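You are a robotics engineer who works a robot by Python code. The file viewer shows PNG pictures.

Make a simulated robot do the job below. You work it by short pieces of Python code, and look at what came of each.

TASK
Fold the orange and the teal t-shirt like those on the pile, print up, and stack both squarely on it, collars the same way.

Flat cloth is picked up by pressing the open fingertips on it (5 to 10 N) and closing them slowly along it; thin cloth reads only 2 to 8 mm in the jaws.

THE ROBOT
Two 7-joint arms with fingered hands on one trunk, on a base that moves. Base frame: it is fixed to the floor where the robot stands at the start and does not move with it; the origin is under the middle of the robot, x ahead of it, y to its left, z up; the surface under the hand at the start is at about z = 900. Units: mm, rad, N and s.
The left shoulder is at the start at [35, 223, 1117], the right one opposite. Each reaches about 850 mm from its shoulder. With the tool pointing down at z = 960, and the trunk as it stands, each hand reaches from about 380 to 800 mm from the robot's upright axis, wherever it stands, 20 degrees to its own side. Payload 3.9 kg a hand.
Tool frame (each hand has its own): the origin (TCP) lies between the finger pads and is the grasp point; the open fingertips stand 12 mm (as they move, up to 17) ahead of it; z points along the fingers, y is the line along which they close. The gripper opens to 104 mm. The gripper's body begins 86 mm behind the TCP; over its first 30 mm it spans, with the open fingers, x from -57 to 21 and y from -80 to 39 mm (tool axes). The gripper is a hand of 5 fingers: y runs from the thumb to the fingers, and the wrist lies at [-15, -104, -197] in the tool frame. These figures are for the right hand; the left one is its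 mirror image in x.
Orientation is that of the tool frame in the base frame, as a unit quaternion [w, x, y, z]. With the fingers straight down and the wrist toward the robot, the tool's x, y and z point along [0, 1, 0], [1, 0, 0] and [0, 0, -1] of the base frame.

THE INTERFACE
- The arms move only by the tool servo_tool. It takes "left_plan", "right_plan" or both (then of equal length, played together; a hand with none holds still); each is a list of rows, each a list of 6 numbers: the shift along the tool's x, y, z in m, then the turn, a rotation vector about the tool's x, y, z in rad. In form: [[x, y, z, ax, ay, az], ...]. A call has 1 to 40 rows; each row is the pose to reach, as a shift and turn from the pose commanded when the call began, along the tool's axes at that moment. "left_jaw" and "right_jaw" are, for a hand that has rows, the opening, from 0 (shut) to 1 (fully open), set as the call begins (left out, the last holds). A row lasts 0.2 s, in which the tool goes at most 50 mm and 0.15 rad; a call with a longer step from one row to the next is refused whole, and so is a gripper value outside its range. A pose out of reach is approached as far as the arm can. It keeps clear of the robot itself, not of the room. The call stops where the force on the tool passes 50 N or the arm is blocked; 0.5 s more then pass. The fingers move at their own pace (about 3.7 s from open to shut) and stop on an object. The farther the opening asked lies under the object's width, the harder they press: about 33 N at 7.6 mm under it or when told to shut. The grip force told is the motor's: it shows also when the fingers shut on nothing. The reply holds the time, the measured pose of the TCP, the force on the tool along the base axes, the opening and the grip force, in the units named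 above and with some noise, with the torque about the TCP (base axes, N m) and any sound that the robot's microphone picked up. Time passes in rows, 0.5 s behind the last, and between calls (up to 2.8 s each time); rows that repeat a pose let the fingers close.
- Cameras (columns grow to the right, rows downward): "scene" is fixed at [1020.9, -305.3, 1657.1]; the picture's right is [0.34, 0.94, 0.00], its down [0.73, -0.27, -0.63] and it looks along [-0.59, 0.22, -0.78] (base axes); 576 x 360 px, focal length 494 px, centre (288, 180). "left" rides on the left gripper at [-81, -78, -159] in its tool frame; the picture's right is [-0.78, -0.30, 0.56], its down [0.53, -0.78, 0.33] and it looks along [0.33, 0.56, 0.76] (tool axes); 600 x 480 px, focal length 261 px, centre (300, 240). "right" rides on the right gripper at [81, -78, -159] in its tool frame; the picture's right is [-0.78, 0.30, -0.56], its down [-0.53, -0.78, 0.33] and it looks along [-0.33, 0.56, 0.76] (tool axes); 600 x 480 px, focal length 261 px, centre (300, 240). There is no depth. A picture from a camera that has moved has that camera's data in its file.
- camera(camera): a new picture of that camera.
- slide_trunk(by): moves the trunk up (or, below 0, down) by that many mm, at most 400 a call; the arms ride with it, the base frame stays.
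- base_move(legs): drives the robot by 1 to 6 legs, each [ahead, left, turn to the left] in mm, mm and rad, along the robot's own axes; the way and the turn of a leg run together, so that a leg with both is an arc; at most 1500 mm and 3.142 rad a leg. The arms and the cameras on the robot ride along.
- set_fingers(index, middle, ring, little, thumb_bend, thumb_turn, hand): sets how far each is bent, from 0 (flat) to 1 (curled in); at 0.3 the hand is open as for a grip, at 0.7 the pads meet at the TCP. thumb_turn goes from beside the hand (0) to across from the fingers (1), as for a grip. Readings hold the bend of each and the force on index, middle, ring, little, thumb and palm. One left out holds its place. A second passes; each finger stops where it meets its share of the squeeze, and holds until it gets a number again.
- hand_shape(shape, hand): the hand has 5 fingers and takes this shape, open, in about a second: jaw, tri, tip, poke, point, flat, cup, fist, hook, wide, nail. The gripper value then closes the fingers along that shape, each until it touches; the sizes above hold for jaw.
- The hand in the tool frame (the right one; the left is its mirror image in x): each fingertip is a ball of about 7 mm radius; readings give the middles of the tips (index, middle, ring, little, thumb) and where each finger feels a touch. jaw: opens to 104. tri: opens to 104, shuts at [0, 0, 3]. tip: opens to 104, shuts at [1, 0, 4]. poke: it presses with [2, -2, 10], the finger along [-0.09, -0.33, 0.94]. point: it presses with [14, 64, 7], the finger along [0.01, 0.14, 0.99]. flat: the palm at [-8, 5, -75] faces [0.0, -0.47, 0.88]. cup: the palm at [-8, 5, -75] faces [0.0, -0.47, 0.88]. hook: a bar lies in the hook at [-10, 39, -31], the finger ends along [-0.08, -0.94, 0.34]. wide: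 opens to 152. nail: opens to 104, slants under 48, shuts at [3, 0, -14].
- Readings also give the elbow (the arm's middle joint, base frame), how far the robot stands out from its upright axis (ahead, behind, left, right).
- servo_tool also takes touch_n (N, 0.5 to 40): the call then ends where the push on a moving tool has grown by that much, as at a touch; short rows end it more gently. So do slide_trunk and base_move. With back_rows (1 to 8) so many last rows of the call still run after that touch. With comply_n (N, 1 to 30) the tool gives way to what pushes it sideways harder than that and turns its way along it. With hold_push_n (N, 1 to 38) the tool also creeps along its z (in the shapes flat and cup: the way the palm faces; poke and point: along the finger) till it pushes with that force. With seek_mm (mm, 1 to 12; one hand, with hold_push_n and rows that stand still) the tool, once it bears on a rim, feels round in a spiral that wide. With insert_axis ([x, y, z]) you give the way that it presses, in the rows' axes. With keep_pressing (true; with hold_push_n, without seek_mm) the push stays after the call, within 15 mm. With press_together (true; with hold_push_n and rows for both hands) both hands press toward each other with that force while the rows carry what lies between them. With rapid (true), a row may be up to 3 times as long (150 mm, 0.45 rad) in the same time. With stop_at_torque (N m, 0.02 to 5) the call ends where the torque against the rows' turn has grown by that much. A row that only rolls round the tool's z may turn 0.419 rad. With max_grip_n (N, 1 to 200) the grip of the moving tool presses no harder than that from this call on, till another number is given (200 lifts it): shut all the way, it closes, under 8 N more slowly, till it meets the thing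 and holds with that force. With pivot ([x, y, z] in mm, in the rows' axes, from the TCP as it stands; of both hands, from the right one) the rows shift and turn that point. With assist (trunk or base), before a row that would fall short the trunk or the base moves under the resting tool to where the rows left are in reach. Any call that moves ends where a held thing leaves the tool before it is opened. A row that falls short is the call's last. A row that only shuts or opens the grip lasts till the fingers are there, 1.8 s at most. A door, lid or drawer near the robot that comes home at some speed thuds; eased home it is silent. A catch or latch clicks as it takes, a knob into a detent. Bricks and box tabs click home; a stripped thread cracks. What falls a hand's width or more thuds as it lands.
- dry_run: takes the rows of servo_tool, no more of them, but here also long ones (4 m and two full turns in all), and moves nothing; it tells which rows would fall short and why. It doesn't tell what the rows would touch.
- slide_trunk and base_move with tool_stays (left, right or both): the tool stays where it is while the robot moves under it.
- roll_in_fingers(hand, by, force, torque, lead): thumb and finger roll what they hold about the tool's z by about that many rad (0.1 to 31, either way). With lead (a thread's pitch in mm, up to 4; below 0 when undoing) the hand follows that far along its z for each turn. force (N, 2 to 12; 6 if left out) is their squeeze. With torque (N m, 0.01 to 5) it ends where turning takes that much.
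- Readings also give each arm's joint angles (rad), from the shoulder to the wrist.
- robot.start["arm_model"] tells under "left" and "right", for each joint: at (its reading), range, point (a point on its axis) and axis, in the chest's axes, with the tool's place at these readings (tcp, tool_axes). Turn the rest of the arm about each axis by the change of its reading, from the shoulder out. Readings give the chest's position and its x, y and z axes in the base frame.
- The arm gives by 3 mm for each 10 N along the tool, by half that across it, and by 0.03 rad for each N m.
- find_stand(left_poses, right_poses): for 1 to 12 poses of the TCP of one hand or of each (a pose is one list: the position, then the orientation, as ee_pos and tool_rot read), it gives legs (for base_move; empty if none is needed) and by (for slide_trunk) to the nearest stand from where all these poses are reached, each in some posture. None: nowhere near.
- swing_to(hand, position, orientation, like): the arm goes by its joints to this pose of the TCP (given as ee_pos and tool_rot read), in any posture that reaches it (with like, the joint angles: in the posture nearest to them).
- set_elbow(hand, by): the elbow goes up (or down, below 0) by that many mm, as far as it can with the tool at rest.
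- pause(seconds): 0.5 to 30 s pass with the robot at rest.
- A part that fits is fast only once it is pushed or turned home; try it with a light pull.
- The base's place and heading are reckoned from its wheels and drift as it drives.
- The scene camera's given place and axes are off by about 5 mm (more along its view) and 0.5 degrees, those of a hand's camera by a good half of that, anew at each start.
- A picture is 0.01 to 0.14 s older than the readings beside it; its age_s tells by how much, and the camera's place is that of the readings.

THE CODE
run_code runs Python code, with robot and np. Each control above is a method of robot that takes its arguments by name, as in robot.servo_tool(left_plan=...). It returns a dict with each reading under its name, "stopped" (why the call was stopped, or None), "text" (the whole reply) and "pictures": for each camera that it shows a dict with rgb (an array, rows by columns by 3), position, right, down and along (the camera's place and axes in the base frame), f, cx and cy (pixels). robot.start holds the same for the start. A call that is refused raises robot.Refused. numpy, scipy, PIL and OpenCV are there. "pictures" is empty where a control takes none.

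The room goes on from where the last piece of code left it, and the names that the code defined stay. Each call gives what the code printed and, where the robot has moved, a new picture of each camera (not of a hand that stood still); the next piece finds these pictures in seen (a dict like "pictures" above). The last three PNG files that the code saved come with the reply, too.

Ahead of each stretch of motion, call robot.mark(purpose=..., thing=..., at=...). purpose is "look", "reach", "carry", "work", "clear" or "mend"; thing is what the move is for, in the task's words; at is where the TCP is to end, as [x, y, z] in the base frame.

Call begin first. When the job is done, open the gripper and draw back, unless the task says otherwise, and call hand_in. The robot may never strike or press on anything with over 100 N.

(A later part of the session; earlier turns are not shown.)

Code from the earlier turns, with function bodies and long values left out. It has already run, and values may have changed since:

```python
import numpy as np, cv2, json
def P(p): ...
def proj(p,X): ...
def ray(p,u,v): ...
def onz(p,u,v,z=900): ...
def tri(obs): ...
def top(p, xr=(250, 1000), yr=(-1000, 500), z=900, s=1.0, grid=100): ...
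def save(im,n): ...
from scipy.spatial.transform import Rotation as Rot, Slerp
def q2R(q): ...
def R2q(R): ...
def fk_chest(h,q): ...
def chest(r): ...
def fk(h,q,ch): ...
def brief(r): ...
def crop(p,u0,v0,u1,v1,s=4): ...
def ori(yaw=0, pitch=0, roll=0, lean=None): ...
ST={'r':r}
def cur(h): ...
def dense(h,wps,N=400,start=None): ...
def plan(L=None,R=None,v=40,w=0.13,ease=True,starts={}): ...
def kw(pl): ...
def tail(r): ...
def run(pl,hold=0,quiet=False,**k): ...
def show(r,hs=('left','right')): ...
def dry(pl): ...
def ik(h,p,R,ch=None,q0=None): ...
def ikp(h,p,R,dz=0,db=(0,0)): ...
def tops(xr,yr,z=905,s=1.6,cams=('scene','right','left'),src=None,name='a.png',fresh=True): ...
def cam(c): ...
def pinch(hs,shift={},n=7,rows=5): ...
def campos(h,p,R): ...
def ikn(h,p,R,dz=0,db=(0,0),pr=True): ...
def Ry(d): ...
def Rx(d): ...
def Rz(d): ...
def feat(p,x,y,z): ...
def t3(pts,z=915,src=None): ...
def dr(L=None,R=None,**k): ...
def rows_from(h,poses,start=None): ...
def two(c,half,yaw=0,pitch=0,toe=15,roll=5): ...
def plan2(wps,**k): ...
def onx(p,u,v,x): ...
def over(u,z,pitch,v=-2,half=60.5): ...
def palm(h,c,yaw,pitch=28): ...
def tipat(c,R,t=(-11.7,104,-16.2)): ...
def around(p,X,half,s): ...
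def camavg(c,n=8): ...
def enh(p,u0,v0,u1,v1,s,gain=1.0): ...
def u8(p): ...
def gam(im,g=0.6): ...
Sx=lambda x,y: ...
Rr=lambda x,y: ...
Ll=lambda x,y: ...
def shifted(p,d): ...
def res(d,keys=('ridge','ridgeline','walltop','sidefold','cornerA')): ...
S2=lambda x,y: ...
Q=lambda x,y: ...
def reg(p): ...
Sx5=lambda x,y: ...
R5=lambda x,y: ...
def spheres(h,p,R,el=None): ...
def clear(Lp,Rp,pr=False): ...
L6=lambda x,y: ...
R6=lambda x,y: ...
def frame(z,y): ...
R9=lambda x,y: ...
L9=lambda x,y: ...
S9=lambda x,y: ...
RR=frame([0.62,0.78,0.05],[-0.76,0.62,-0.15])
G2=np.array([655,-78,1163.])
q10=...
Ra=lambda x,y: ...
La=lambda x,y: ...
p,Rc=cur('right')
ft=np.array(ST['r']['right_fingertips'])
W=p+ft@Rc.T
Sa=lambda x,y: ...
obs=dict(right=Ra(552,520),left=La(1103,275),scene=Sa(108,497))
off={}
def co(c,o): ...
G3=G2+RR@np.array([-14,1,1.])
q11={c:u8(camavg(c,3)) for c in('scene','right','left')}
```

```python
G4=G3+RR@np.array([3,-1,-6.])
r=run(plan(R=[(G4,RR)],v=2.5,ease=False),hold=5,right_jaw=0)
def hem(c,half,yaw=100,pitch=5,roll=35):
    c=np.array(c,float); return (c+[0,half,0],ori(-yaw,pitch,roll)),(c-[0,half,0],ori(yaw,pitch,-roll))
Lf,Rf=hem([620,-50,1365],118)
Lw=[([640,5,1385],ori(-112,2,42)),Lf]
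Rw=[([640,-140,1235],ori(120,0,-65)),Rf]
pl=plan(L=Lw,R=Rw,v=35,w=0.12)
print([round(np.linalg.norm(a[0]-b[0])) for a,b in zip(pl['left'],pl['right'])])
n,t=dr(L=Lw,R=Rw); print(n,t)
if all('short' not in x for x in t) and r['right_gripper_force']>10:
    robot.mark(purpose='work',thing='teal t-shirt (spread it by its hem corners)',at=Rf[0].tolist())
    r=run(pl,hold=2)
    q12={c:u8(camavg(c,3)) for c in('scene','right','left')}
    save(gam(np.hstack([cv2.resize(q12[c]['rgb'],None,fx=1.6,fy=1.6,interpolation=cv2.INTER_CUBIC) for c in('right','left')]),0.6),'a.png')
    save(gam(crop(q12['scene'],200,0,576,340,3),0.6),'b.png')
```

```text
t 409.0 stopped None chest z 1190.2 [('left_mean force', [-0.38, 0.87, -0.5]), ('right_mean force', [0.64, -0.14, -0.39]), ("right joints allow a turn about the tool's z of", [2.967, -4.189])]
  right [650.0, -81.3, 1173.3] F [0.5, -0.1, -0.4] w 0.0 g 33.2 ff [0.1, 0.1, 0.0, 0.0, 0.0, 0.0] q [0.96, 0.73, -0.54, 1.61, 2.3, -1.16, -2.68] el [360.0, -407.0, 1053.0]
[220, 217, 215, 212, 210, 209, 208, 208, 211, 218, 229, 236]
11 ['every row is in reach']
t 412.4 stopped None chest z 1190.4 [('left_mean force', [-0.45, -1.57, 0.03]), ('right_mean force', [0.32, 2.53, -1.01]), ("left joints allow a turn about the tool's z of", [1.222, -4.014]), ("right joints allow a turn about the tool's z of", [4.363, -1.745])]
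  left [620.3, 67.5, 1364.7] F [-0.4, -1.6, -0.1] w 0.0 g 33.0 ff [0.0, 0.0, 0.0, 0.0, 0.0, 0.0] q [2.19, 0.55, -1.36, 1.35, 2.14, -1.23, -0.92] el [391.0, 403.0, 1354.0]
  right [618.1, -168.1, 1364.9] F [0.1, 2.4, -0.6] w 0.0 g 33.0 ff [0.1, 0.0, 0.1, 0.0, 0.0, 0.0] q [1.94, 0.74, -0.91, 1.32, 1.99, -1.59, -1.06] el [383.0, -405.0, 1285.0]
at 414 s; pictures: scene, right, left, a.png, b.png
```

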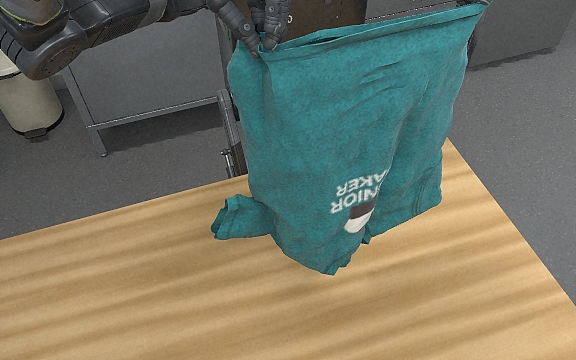

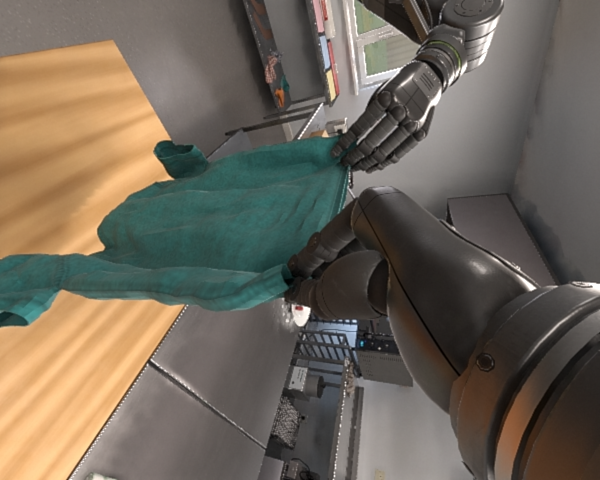

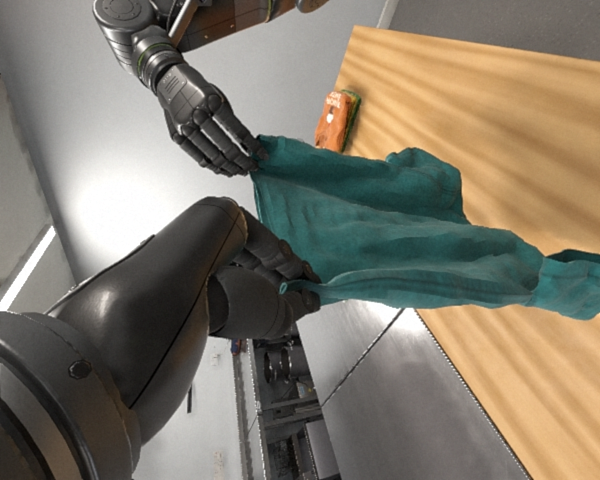

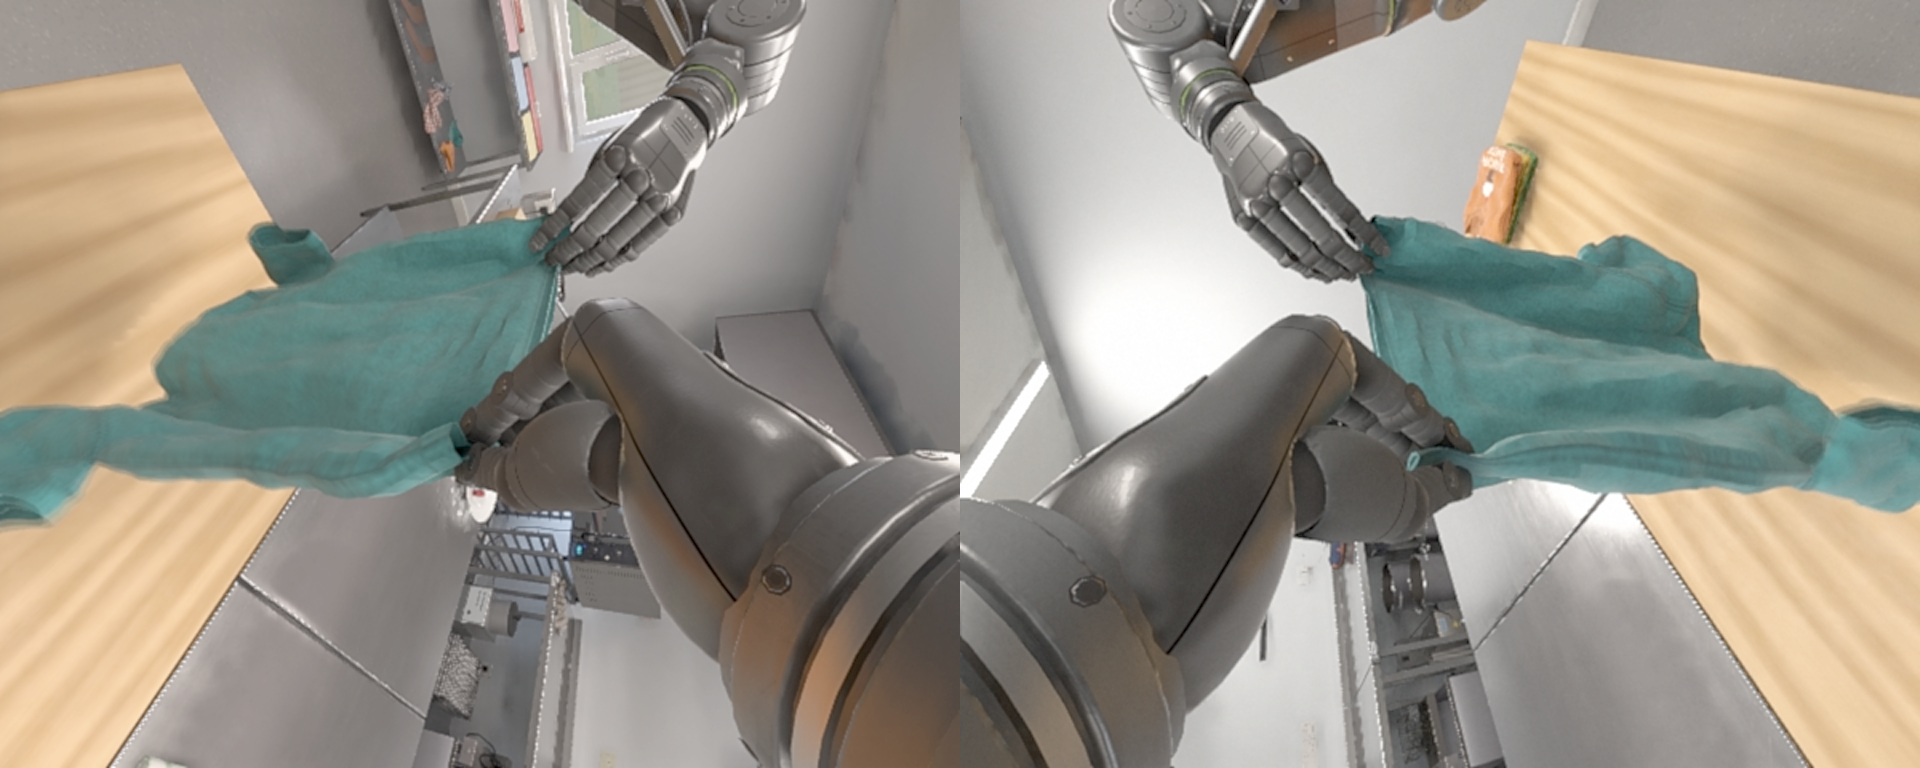

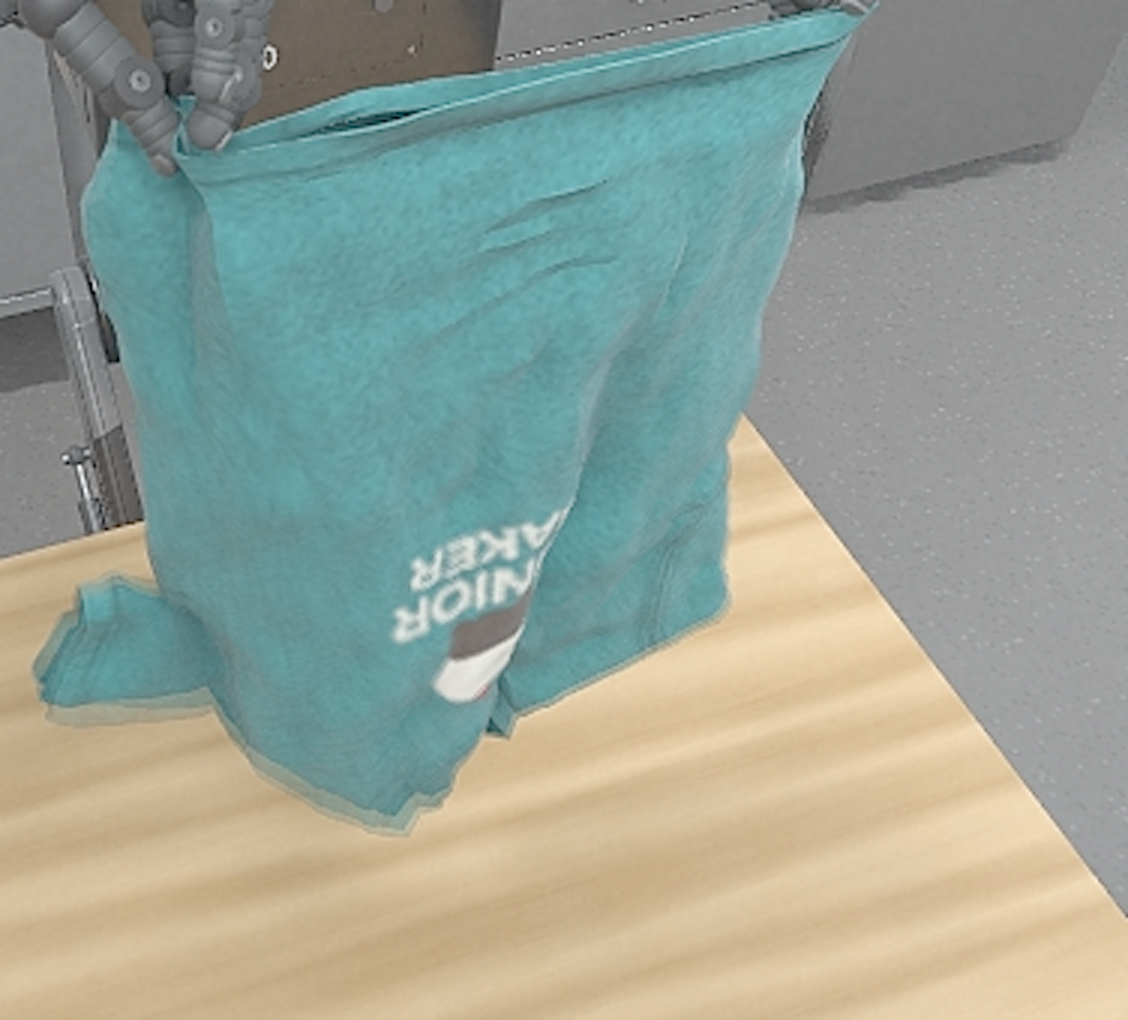

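```python
q12={c:u8(camavg(c,3)) for c in('scene','right','left')}
save(gam(np.hstack([crop(q12['right'],0,110,380,350,2.5),crop(q12['left'],220,110,600,350,2.5)]),0.55),'a.png')
save(gam(crop(q12['scene'],200,120,460,300,5),0.6),'b.png')
for c,yaw,roll,db in [([600,26,1330],135,40,0),([600,26,1330],125,40,0),([560,26,1200],130,45,0),([700,26,1100],130,45,0),([750,26,940],110,30,0),([780,26,935],100,25,0),([780,26,935],120,35,0),([800,26,935],100,25,0)]:
    Lp,Rp=hem(c,115,yaw,0,roll); print(c,yaw,roll,clear(Lp,Rp))
```

```text
[600, 26, 1330] 135 40 ([132.0, 4.0, 4.0], 0, np.float64(0.32), 0, np.float64(0.31))
[600, 26, 1330] 125 40 ([120.0, 5.0, 5.0], 0, np.float64(0.43), 0, np.float64(0.42))
[560, 26, 1200] 130 45 ([133.0, 5.0, 5.0], 0, np.float64(0.65), 0, np.float64(0.64))
[700, 26, 1100] 130 45 ([133.0, 5.0, 5.0], 0, np.float64(0.61), 0, np.float64(0.6))
[750, 26, 940] 110 30 ([93.0, 5.0, 5.0], 0, np.float64(0.81), 0, np.float64(0.8))
[780, 26, 935] 100 25 ([83.0, 5.0, 5.0], 0, np.float64(0.8), 0, np.float64(0.79))
[780, 26, 935] 120 35 ([108.0, 5.0, 5.0], 0, np.float64(0.68), 0, np.float64(0.67))
[800, 26, 935] 100 25 ([83.0, 5.0, 5.0], 0, np.float64(0.71), 0, np.float64(0.69))
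at 415 s; pictures: a.png, b.png
```

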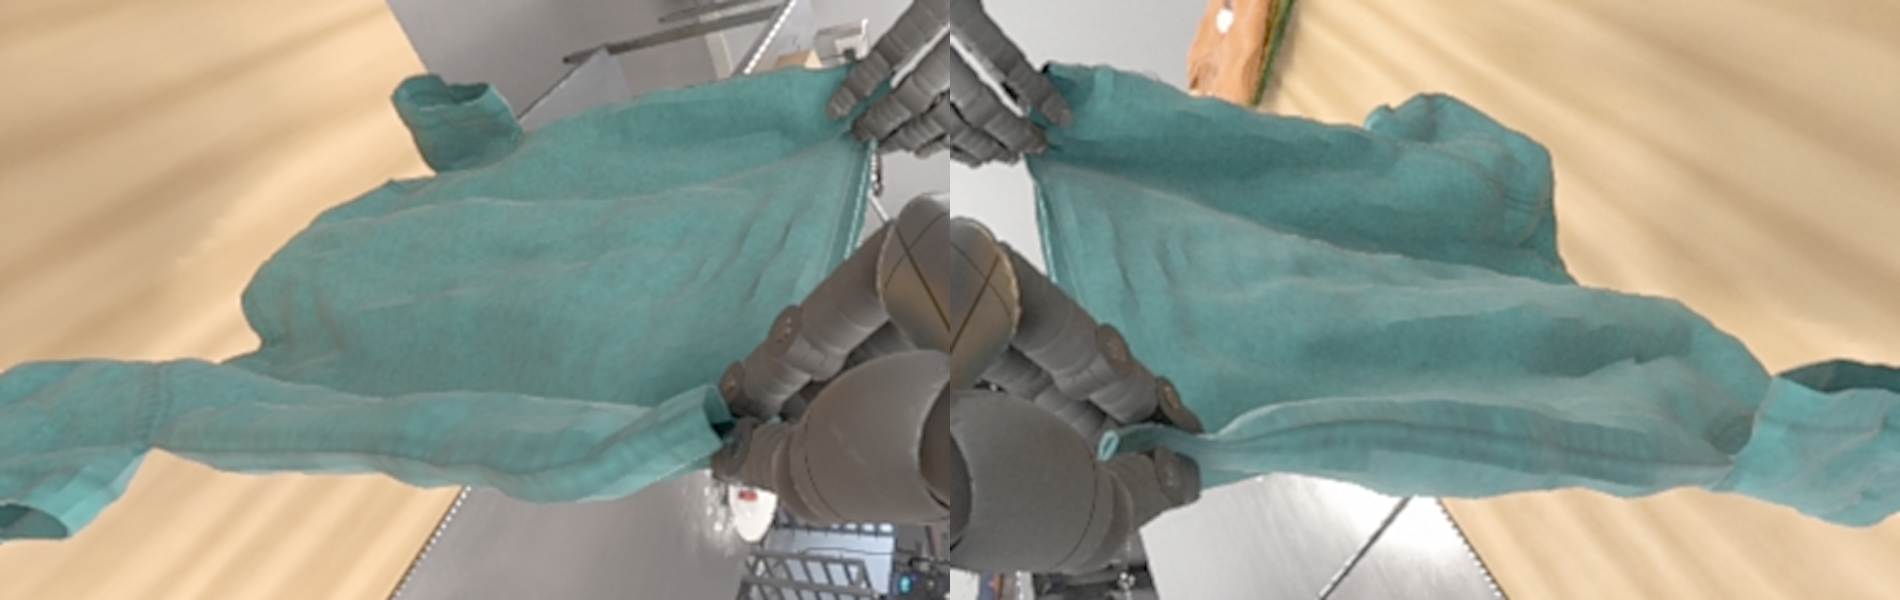

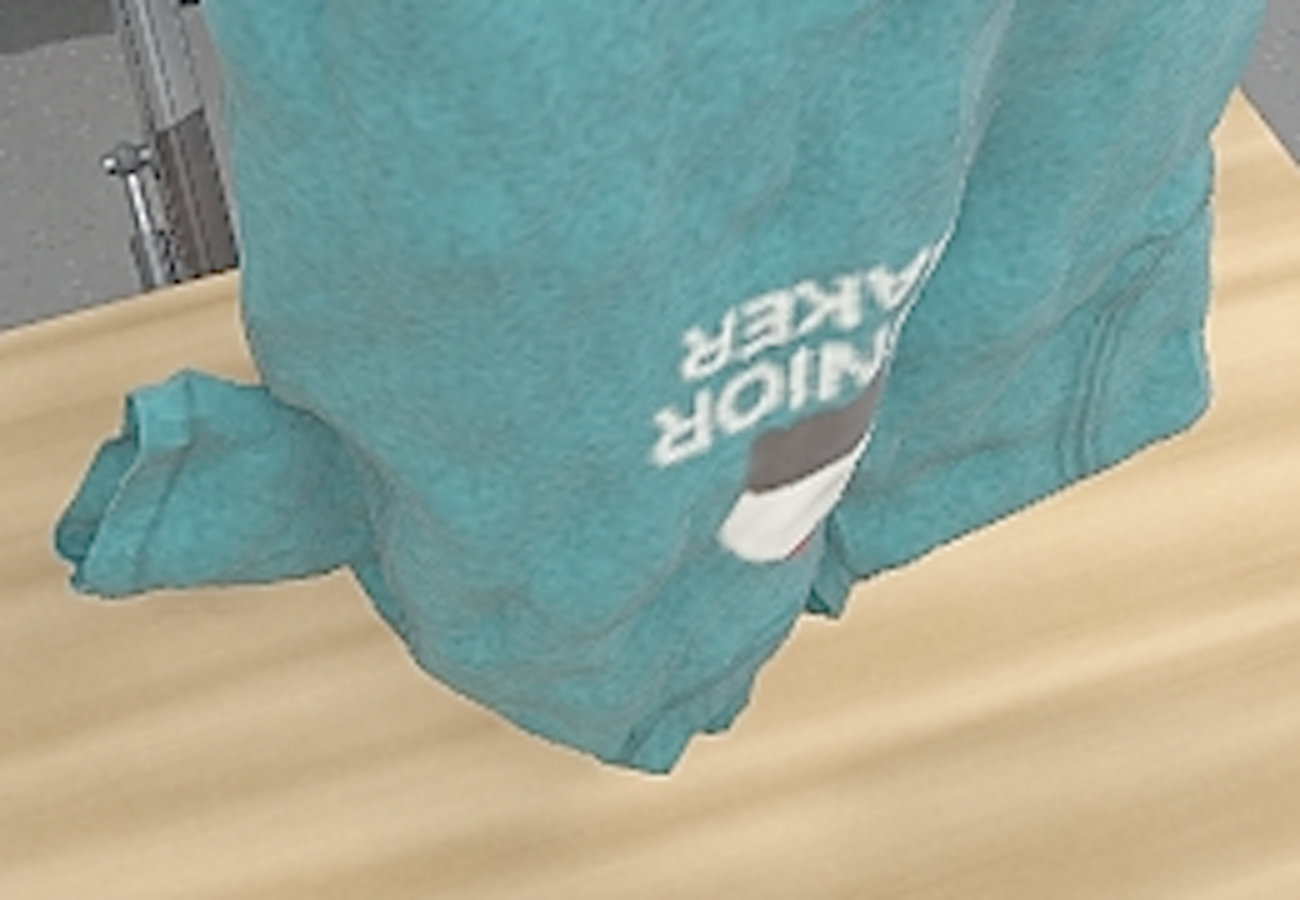

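```python
Sb=lambda x,y:(reg(q12['scene']),200+x/5,120+y/5); Rb=lambda x,y:(q12['right'],x/2.5,110+y/2.5); Lb=lambda x,y:(q12['left'],220+(x-950)/2.5,110+y/2.5)
for n,o in dict(collarL=[Sb(835,615),Rb(243,300)],shoulderR=[Sb(348,568),Lb(1550,150)],cuffR=[Sb(190,372),Lb(1385,108)],cuffR2=[Sb(80,595),Lb(1440,95)],armpitR=[Sb(265,388),Rb(155,445)],armpitL=[Rb(520,135),Lb(1730,485)]).items():
    X,e=tri(o); print(n,X.round(),e)
print(onx(*Sb(668,772),650))
print(ST['r'].get('base_pose'),[ (k,ST['r'][k]) for k in ST['r'] if 'robot' in k or 'stands' in k or 'base' in k])
print(ST['r']['text'][-900:])
```

```text
collarL [644. -25. 939.] [[-5.2, 3.5], [5.4, -3.9]]
shoulderR [ 591. -172.  981.] [[-0.9, -0.6], [0.2, 0.9]]
cuffR [ 596. -214. 1109.] [[0.3, 0.2], [-0.1, -0.3]]
cuffR2 [ 594. -259. 1020.] [[-2.1, -1.7], [0.5, 1.9]]
armpitR [ 609. -192. 1113.] [[3.3, -1.8], [-4.8, 4.2]]
armpitL [ 617.   98. 1120.] [[2.3, 2.4], [5.2, -3.3]]
[650.         -75.25082051 884.05046622]
None [('robot x, y, heading', [131.2, 25.9, -0.005]), ('stands out', [530.0, 360.0, 450.0, 510.0])]
8, -0.067, 0.95, 0.071]
right_wrist_force: [0.1, 2.4, -0.6]
right_mean force: [0.32, 2.53, -1.01]
right_moment: [0.06, -0.01, 0.08]
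right_width: 0.0
right_gripper_force: 33.0
right_shape: jaw
right_bend: [0.69, 0.7, 0.71, 0.72, 0.7, 1.0]
right_finger forces: [0.1, 0.0, 0.1, 0.0, 0.0, 0.0]
right_fingertips: [[6.6, 3.6, 3.2], [-12.1, 4.6, 5.1], [-27.7, 0.1, 1.4], [-43.3, 2.3, -12.4], [-1.7, -5.0, 3.2]]
right_joint angles: [1.939, 0.738, -0.913, 1.316, 1.991, -1.592, -1.056]
right_elbow: [383.0, -405.0, 1285.0]
left joints allow a turn about the tool's z of: [1.222, -4.014]
right joints allow a turn about the tool's z of: [4.363, -1.745]
trunk travel left (down, up): [-305.0, 86.0]
robot x, y, heading: [131.2, 25.9, -0.005]
stands out: [530.0, 360.0, 450.0, 510.0]
chest position: [112.1, 26.8, 1190.4]
chest axes: [[0.9995, -0.0051, -0.0302], [0.0051, 1.0, 0.0009], [0.0302, -0.0011, 0.9995]]
at 415 s; pictures: none, as the robot has not moved
```

```python
def base(legs,**k):
    r=robot.base_move(legs=legs,**k); ST['r']=r; print('base',r['robot x, y, heading'],r['stopped']); show(r); return r
P0_=hem([575,26,1365],119,132,0,38)
print(dr(L=[P0_[0]],R=[P0_[1]]))
robot.mark(purpose='carry',thing='teal t-shirt (to the table edge, to lay it flat)',at=[342,-180,1365])
r=run(plan2([P0_],v=30))
r=base([[-232,-207,0.005]])
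q13={c:u8(camavg(c,1)) for c in('scene','right','left')}
```

```text
(6, ['every row is in reach'])
t 417.2 stopped None chest z 1189.7 [("left joints allow a turn about the tool's z of", [1.396, -4.712]), ("right joints allow a turn about the tool's z of", [4.712, -1.396])]
  left [574.2, 144.8, 1365.2] F [-0.2, -0.1, 0.3] w 0.0 g 33.1 ff [0.1, 0.1, 0.0, 0.0, 0.0, 0.1] q [2.08, 0.65, -1.17, 1.25, 2.41, -1.63, -1.49] el [390.0, 433.0, 1321.0]
  right [575.8, -93.7, 1364.5] F [0.3, 0.1, -0.9] w 0.0 g 32.9 ff [0.0, 0.0, 0.0, 0.0, 0.0, 0.0] q [1.92, 0.56, -0.85, 1.23, 2.2, -1.76, -1.4] el [416.0, -357.0, 1290.0]
base [-104.7, -166.0, 0.002] None
t 420.1 stopped None chest z 1189.7 []
  left [337.8, -48.9, 1365.3] F [-0.2, -0.1, 0.2] w 0.0 g 33.2 ff [0.1, 0.0, 0.0, 0.1, 0.0, 0.1] q [2.08, 0.65, -1.17, 1.25, 2.4, -1.63, -1.49] el [152.0, 238.0, 1321.0]
  right [339.4, -287.5, 1364.2] F [0.4, 0.2, -0.9] w 0.0 g 33.4 ff [0.0, 0.1, 0.0, 0.1, 0.2, 0.1] q [1.91, 0.56, -0.85, 1.23, 2.2, -1.76, -1.4] el [181.0, -552.0, 1290.0]
at 421 s; pictures: scene, right, left
```

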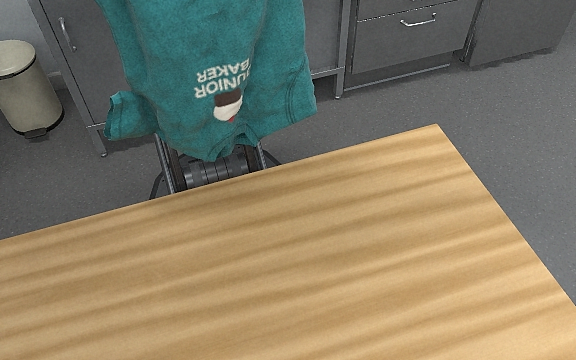

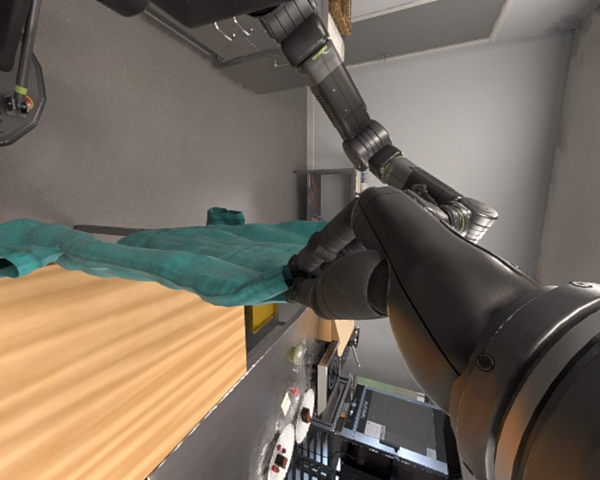

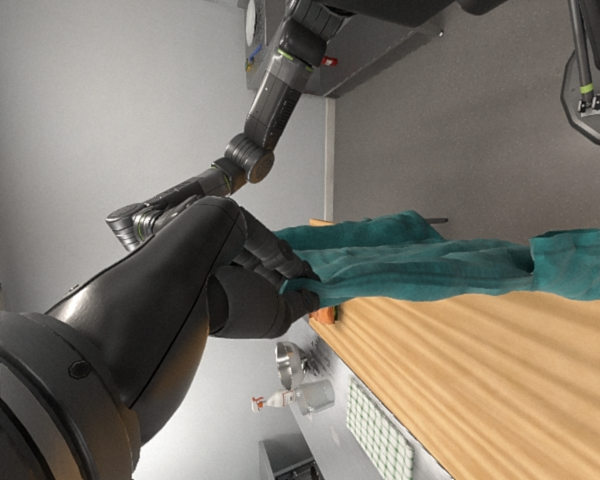

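```python
YC=-168
W=[hem([336,YC,1250],120,132,0,38),hem([345,YC,1165],121,132,0,40),hem([450,YC,1115],121,128,0,42),hem([578,YC,1005],120,120,0,40)]
n,t=dr(L=[w[0] for w in W],R=[w[1] for w in W]); print(n,t)
if all('short' not in x for x in t):
    robot.mark(purpose='work',thing='teal t-shirt (draw it flat over the table edge)',at=[578,YC-120,1005])
    r=run(plan2(W,v=30))
    q13={c:u8(camavg(c,2)) for c in('scene','right','left')}
    save(gam(crop(q13['scene'],80,40,440,320,3),0.6),'b.png')
```

```text
12 ['every row is in reach']
t 428.1 stopped None chest z 1190.4 [("left joints allow a turn about the tool's z of", [0.175, -1.92]), ("right joints allow a turn about the tool's z of", [1.222, -0.175])]
  left [577.9, -47.6, 1005.6] F [-1.0, -0.4, 0.1] w 0.0 g 32.4 ff [0.0, 0.0, 0.0, 0.1, 0.1, 0.1] q [1.48, 0.34, -1.27, 0.57, 2.15, -1.29, -2.23] el [228.0, 145.0, 1160.0]
  right [578.7, -287.8, 1006.0] F [0.2, 1.0, -0.6] w 0.0 g 33.1 ff [0.0, 0.0, 0.1, 0.0, 0.0, 0.0] q [1.41, 0.29, -0.96, 0.55, 1.86, -1.38, -2.2] el [228.0, -470.0, 1142.0]
at 428 s; pictures: scene, right, left, b.png
```

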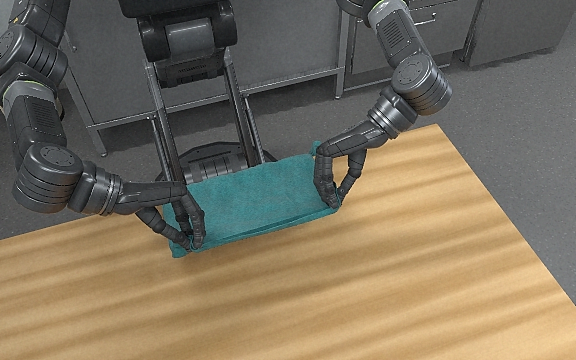

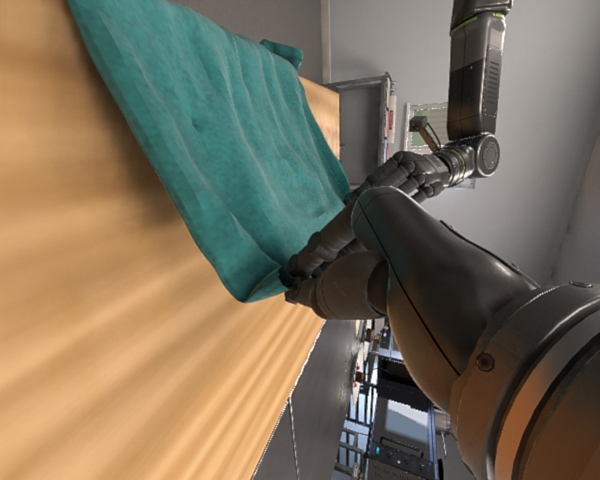

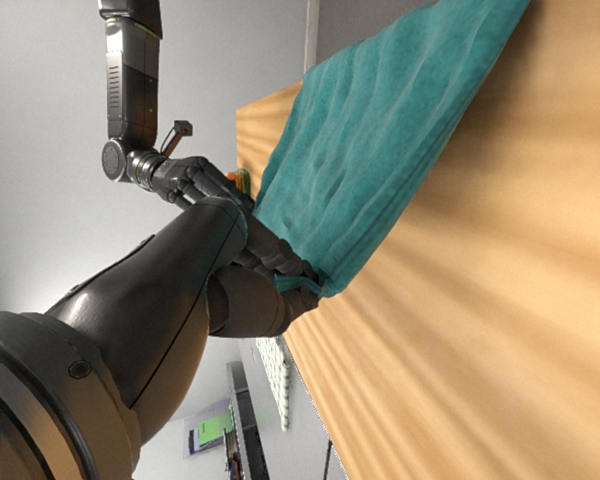

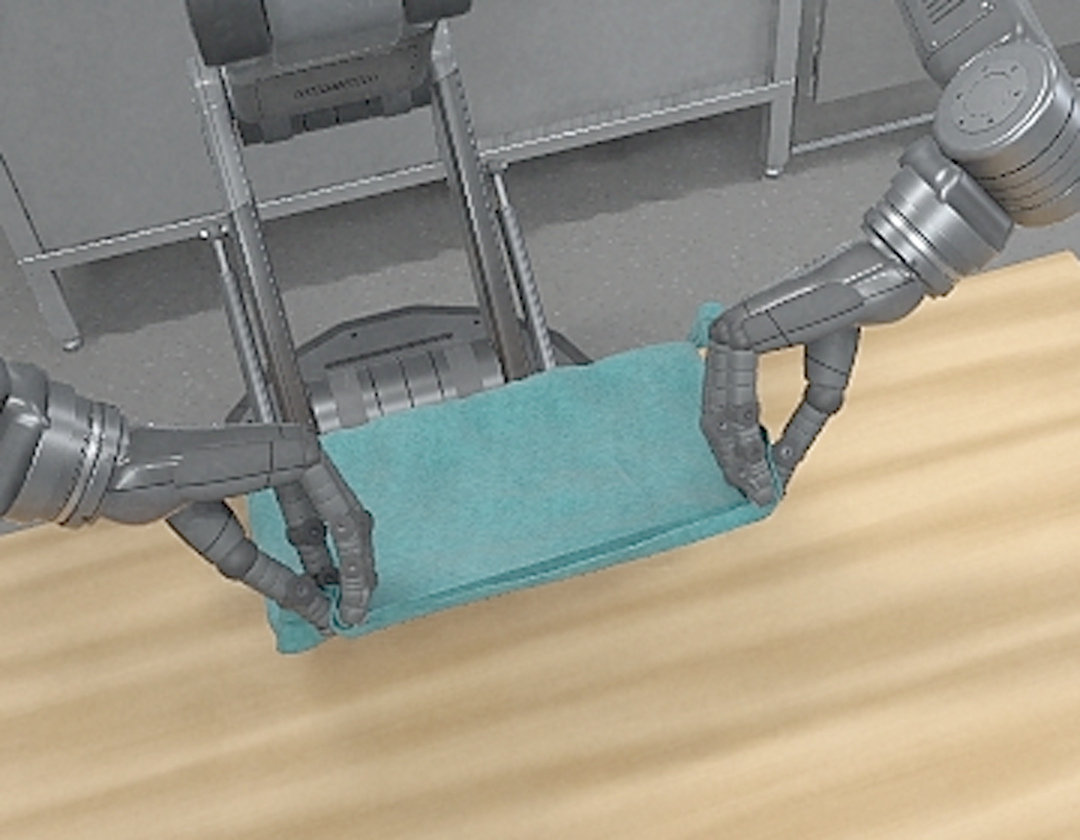

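```python
robot.mark(purpose='work',thing='teal t-shirt (draw it flat onto the table)',at=[848,YC-120,1005])
r=base([[270,0,0]])
q14={c:u8(camavg(c,2)) for c in('scene','right','left')}
save(gam(crop(q14['scene'],80,100,480,360,3),0.6),'b.png')
```

```text
base [175.0, -166.9, 0.008] None
t 431.2 stopped None chest z 1190.4 []
  left [854.8, -42.4, 1006.2] F [-0.3, -0.2, 0.4] w 0.0 g 32.6 ff [0.0, 0.0, 0.1, 0.0, 0.1, 0.1] q [1.48, 0.34, -1.27, 0.58, 2.15, -1.29, -2.23] el [503.0, 149.1, 1159.0]
  right [857.4, -282.3, 1006.3] F [-0.1, 1.0, -0.7] w 0.0 g 33.2 ff [0.0, 0.0, 0.0, 0.1, 0.0, 0.0] q [1.41, 0.3, -0.96, 0.56, 1.86, -1.37, -2.2] el [509.0, -469.0, 1142.0]
at 431 s; pictures: scene, right, left, b.png
```

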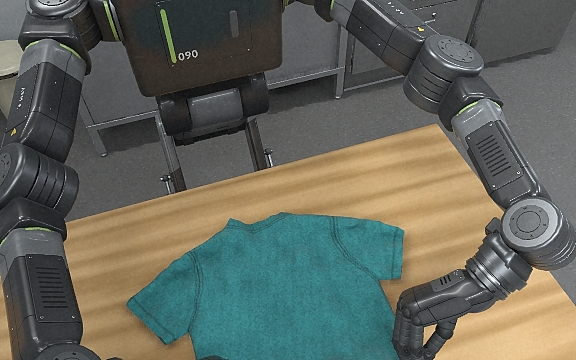

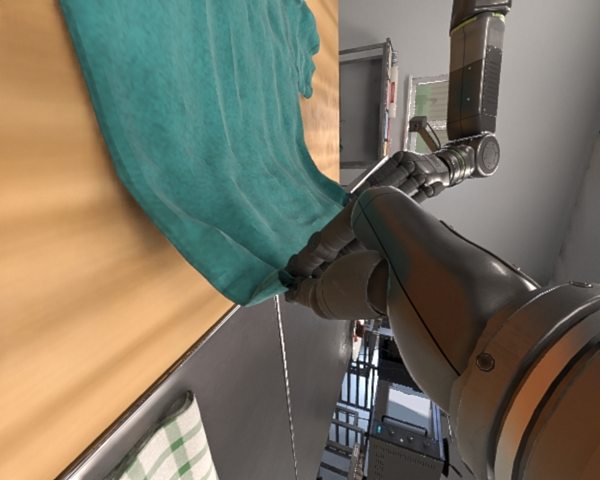

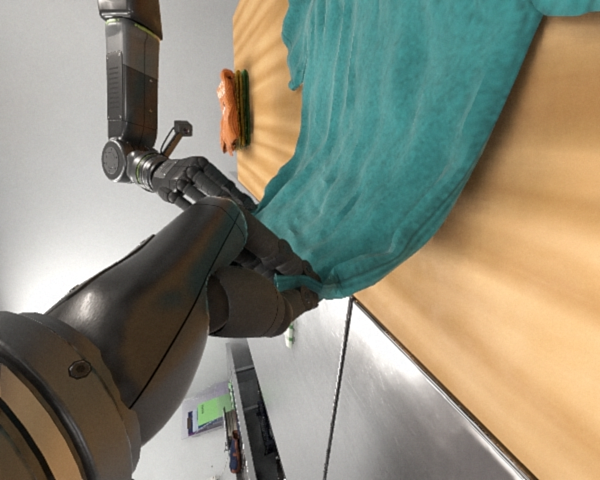

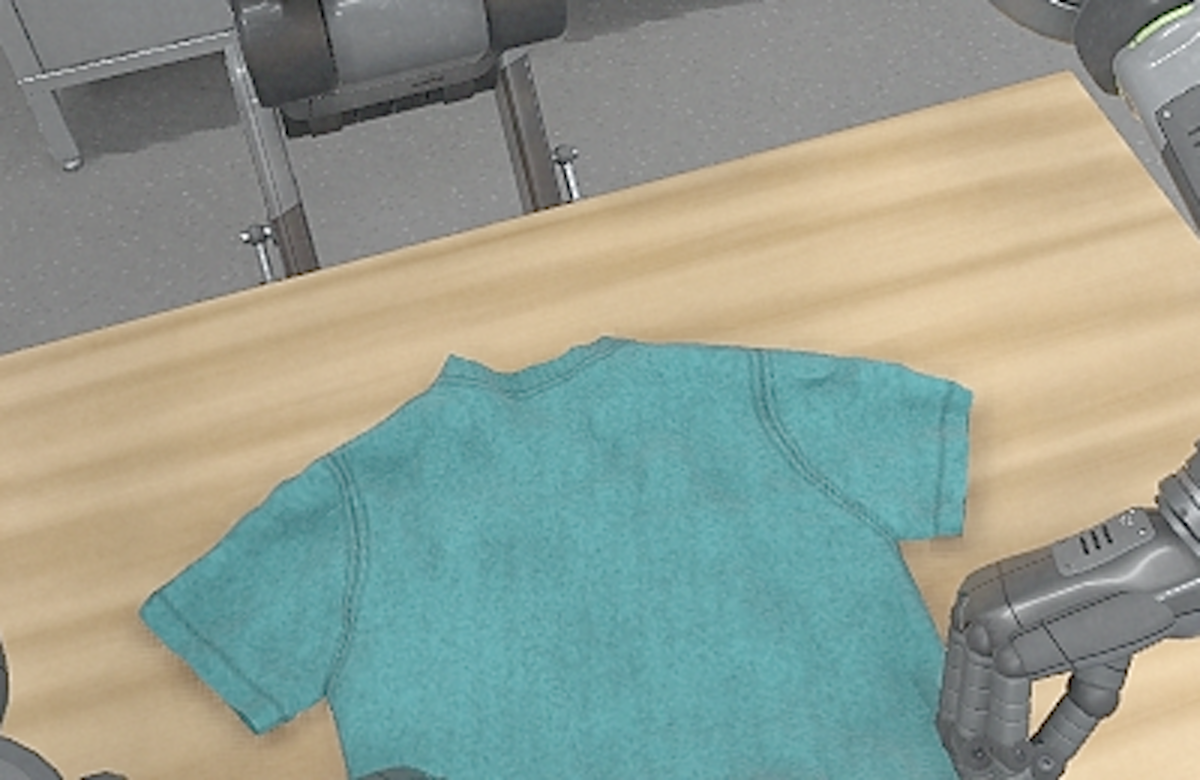

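```python
q14={c:u8(camavg(c,4)) for c in('scene','right','left')}
save(gam(top(q14['scene'],xr=(380,950),yr=(-480,150),z=905,s=2,grid=50),0.7),'a.png')
save(gam(np.hstack([top(q14[c],xr=(380,980),yr=(-480,150),z=905,s=1.5,grid=50) for c in('left','right')]),0.7),'b.png')
```

```text
at 431 s; pictures: a.png, b.png
```

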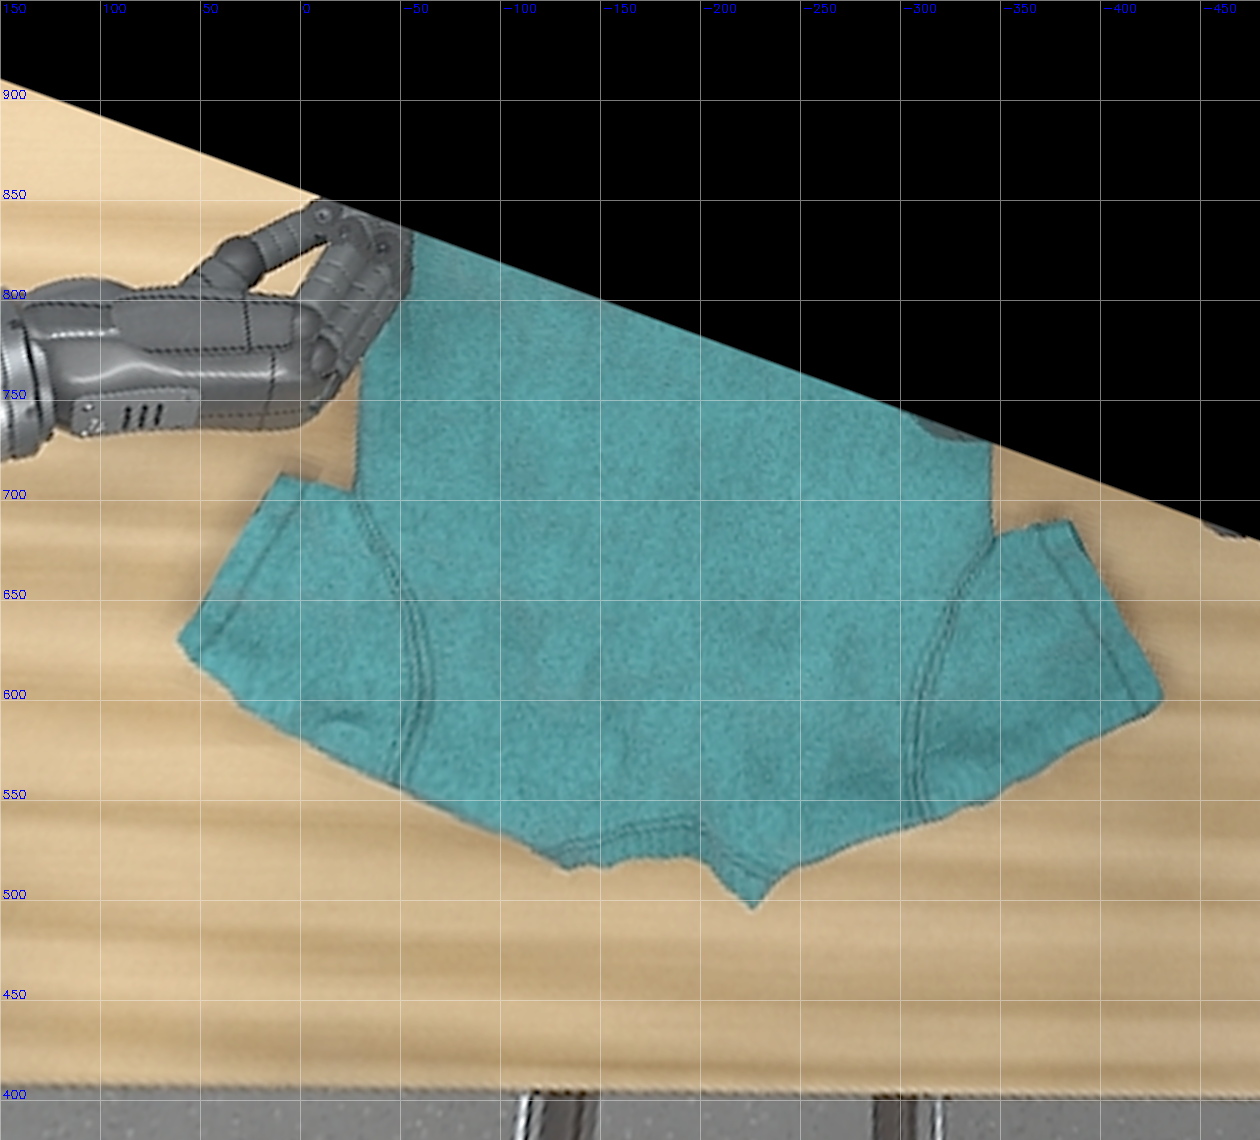

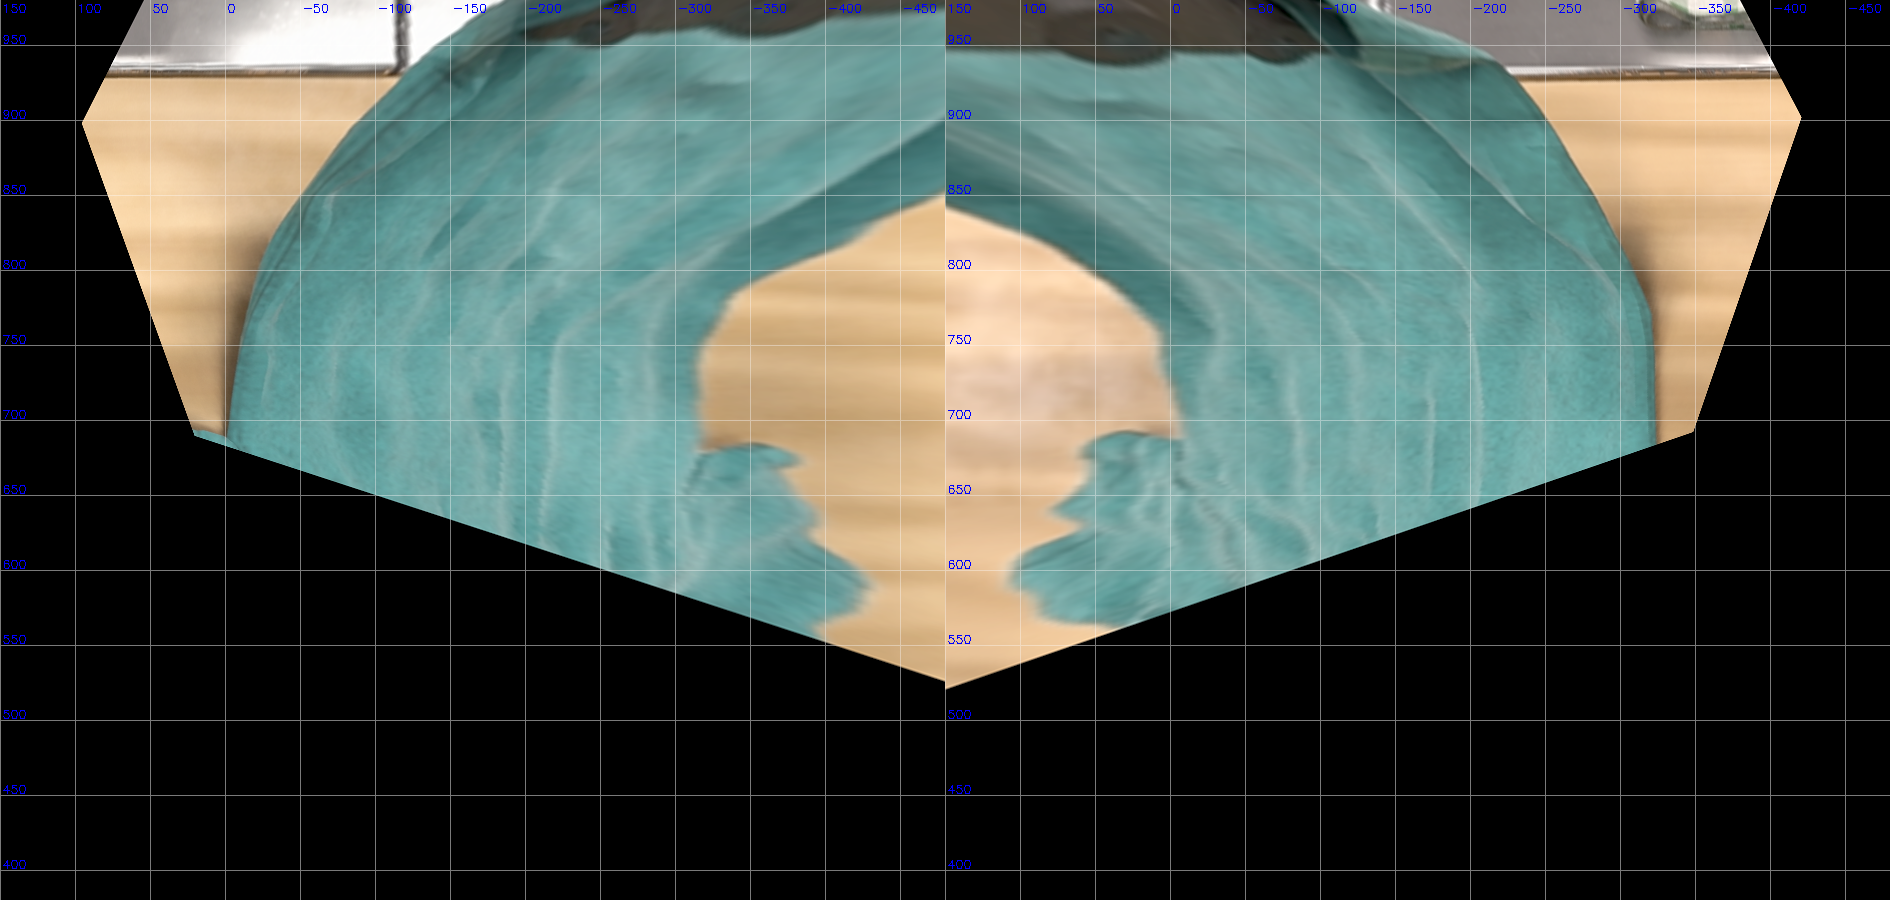

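```python
for db in (0,40,70):
    print('db',db)
    for pos,R_ in [([915,-292,925],ori(105,0,-35)),([912,-312,918],ori(90,0,-18)),([912,-312,918],ori(60,5,-15)),([912,-312,918],ori(45,12,-10)),([912,-215,935],ori(80,15,-25))]:
        ikn('right',pos,R_,db=(db,0))
    for pos,R_ in [([612,65,918],ori(90,0,0)),([612,-215,935],ori(90,15,0))]:
        ikn('right',pos,R_,db=(db,0))
# how far does the trunk stand out?  views from the hand cameras
save(gam(np.hstack([q13['right']['rgb'],q10['right']['rgb'],q12['left']['rgb']]),0.5),'a.png')
print(robot.find_stand(right_poses=[[912,-312,918,*np.roll(Rot.from_matrix(ori(90,0,-15)).as_quat(),1).tolist()]])['text'][:400])
```

```text
db 0
right [915, -292, 925] err 21.1 margin 0.09 [ 1.42  0.1  -1.    0.13  1.85 -1.15 -2.26] el [ 520. -403. 1141.] wr [ 819. -416. 1096.]
right [912, -312, 918] err 35.8 margin 0.09 [ 1.46  0.1  -1.26  0.13  1.95 -1.16 -1.82] el [ 521. -401. 1149.] wr [ 821. -412. 1111.]
right [912, -312, 918] err 0.1 margin 0.20 [ 1.4   0.11 -0.95  0.23  1.52 -0.93 -1.25] el [ 518. -408. 1135.] wr [ 820. -398. 1103.]
right [912, -312, 918] err 0.0 margin 0.61 [ 1.29  0.3  -1.08  0.65  1.44 -0.75 -0.71] el [ 502. -467. 1102.] wr [ 797. -399. 1089.]
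right [912, -215, 935] err 0.5 margin 0.12 [ 1.38 -0.01 -0.74  0.16  1.64 -0.93 -1.74] el [ 518. -372. 1133.] wr [ 817. -349. 1087.]
right [612, 65, 918] err 0.0 margin 0.25 [ 1.34 -0.15 -1.42  1.09  1.5  -1.01 -0.42] el [ 505. -317. 1110.] wr [ 627.  -40. 1115.]
right [612, -215, 935] err 0.0 margin 0.79 [ 1.01  0.69 -1.03  1.72  1.76 -1.07 -0.81] el [ 420. -584. 1052.] wr [ 627. -367. 1098.]
db 40
right [915, -292, 925] err 0.0 margin 0.52 [ 1.28  0.26 -0.87  0.55  1.66 -1.17 -2.02] el [ 544. -457. 1100.] wr [ 845. -419. 1095.]
right [912, -312, 918] err 3.4 margin 0.10 [ 1.44  0.1  -0.92  0.13  1.61 -1.24 -1.81] el [ 561. -404. 1148.] wr [ 861. -416. 1110.]
right [912, -312, 918] err 0.0 margin 0.79 [ 1.28  0.39 -1.11  0.85  1.45 -0.89 -0.85] el [ 533. -495. 1100.] wr [ 820. -399. 1103.]
right [912, -312, 918] err 0.0 margin 0.88 [ 1.24  0.48 -1.18  1.01  1.34 -0.72 -0.42] el [ 520. -522. 1093.] wr [ 797. -399. 1089.]
right [912, -215, 935] err 0.0 margin 0.67 [ 1.2   0.27 -0.95  0.83  1.59 -0.84 -1.3 ] el [ 535. -458. 1075.] wr [ 817. -349. 1087.]
right [612, 65, 918] err 0.0 margin 0.29 [ 1.33 -0.11 -1.46  1.28  1.41 -0.99 -0.24] el [ 547. -332. 1105.] wr [ 627.  -40. 1115.]
right [612, -215, 935] err 0.0 margin 0.63 [ 0.98  0.77 -1.06  1.89  1.73 -1.   -0.72] el [ 443. -604. 1055.] wr [ 627. -367. 1098.]
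db 70
right [915, -292, 925] err 0.0 margin 0.80 [ 1.19  0.4  -0.92  0.88  1.66 -1.12 -1.85] el [ 553. -500. 1078.] wr [ 845. -419. 1095.]
right [912, -312, 918] err 0.0 margin 0.66 [ 1.3   0.34 -1.02  0.7   1.64 -1.2  -1.5 ] el [ 569. -481. 1106.] wr [ 865. -416. 1110.]
right [912, -312, 918] err 0.0 margin 0.91 [ 1.25  0.5  -1.16  1.08  1.41 -0.87 -0.69] el [ 546. -529. 1095.] wr [ 820. -399. 1103.]
right [912, -312, 918] err 0.0 margin 0.98 [ 1.23  0.58 -1.23  1.21  1.26 -0.71 -0.25] el [ 534. -550. 1093.] wr [ 797. -399. 1089.]
right [912, -215, 935] err 0.0 margin 0.78 [ 1.15  0.38 -1.01  1.07  1.54 -0.8  -1.13] el [ 551. -492. 1065.] wr [ 817. -349. 1087.]
right [612, 65, 918] err 0.0 margin 0.31 [ 1.32 -0.09 -1.48  1.4   1.35 -0.99 -0.12] el [ 577. -338. 1102.] wr [ 627.  -40. 1115.]
right [612, -215, 935] err 0.0 margin 0.51 [ 0.97  0.83 -1.1   2.    1.7  -0.95 -0.65] el [ 462. -618. 1060.] wr [ 627. -367. 1098.]
legs: [[75.0, 0.0, 0.0], [0.0, 0.0, 0.524]]
by: 0.0
at 431 s; pictures: scene, a.png
```

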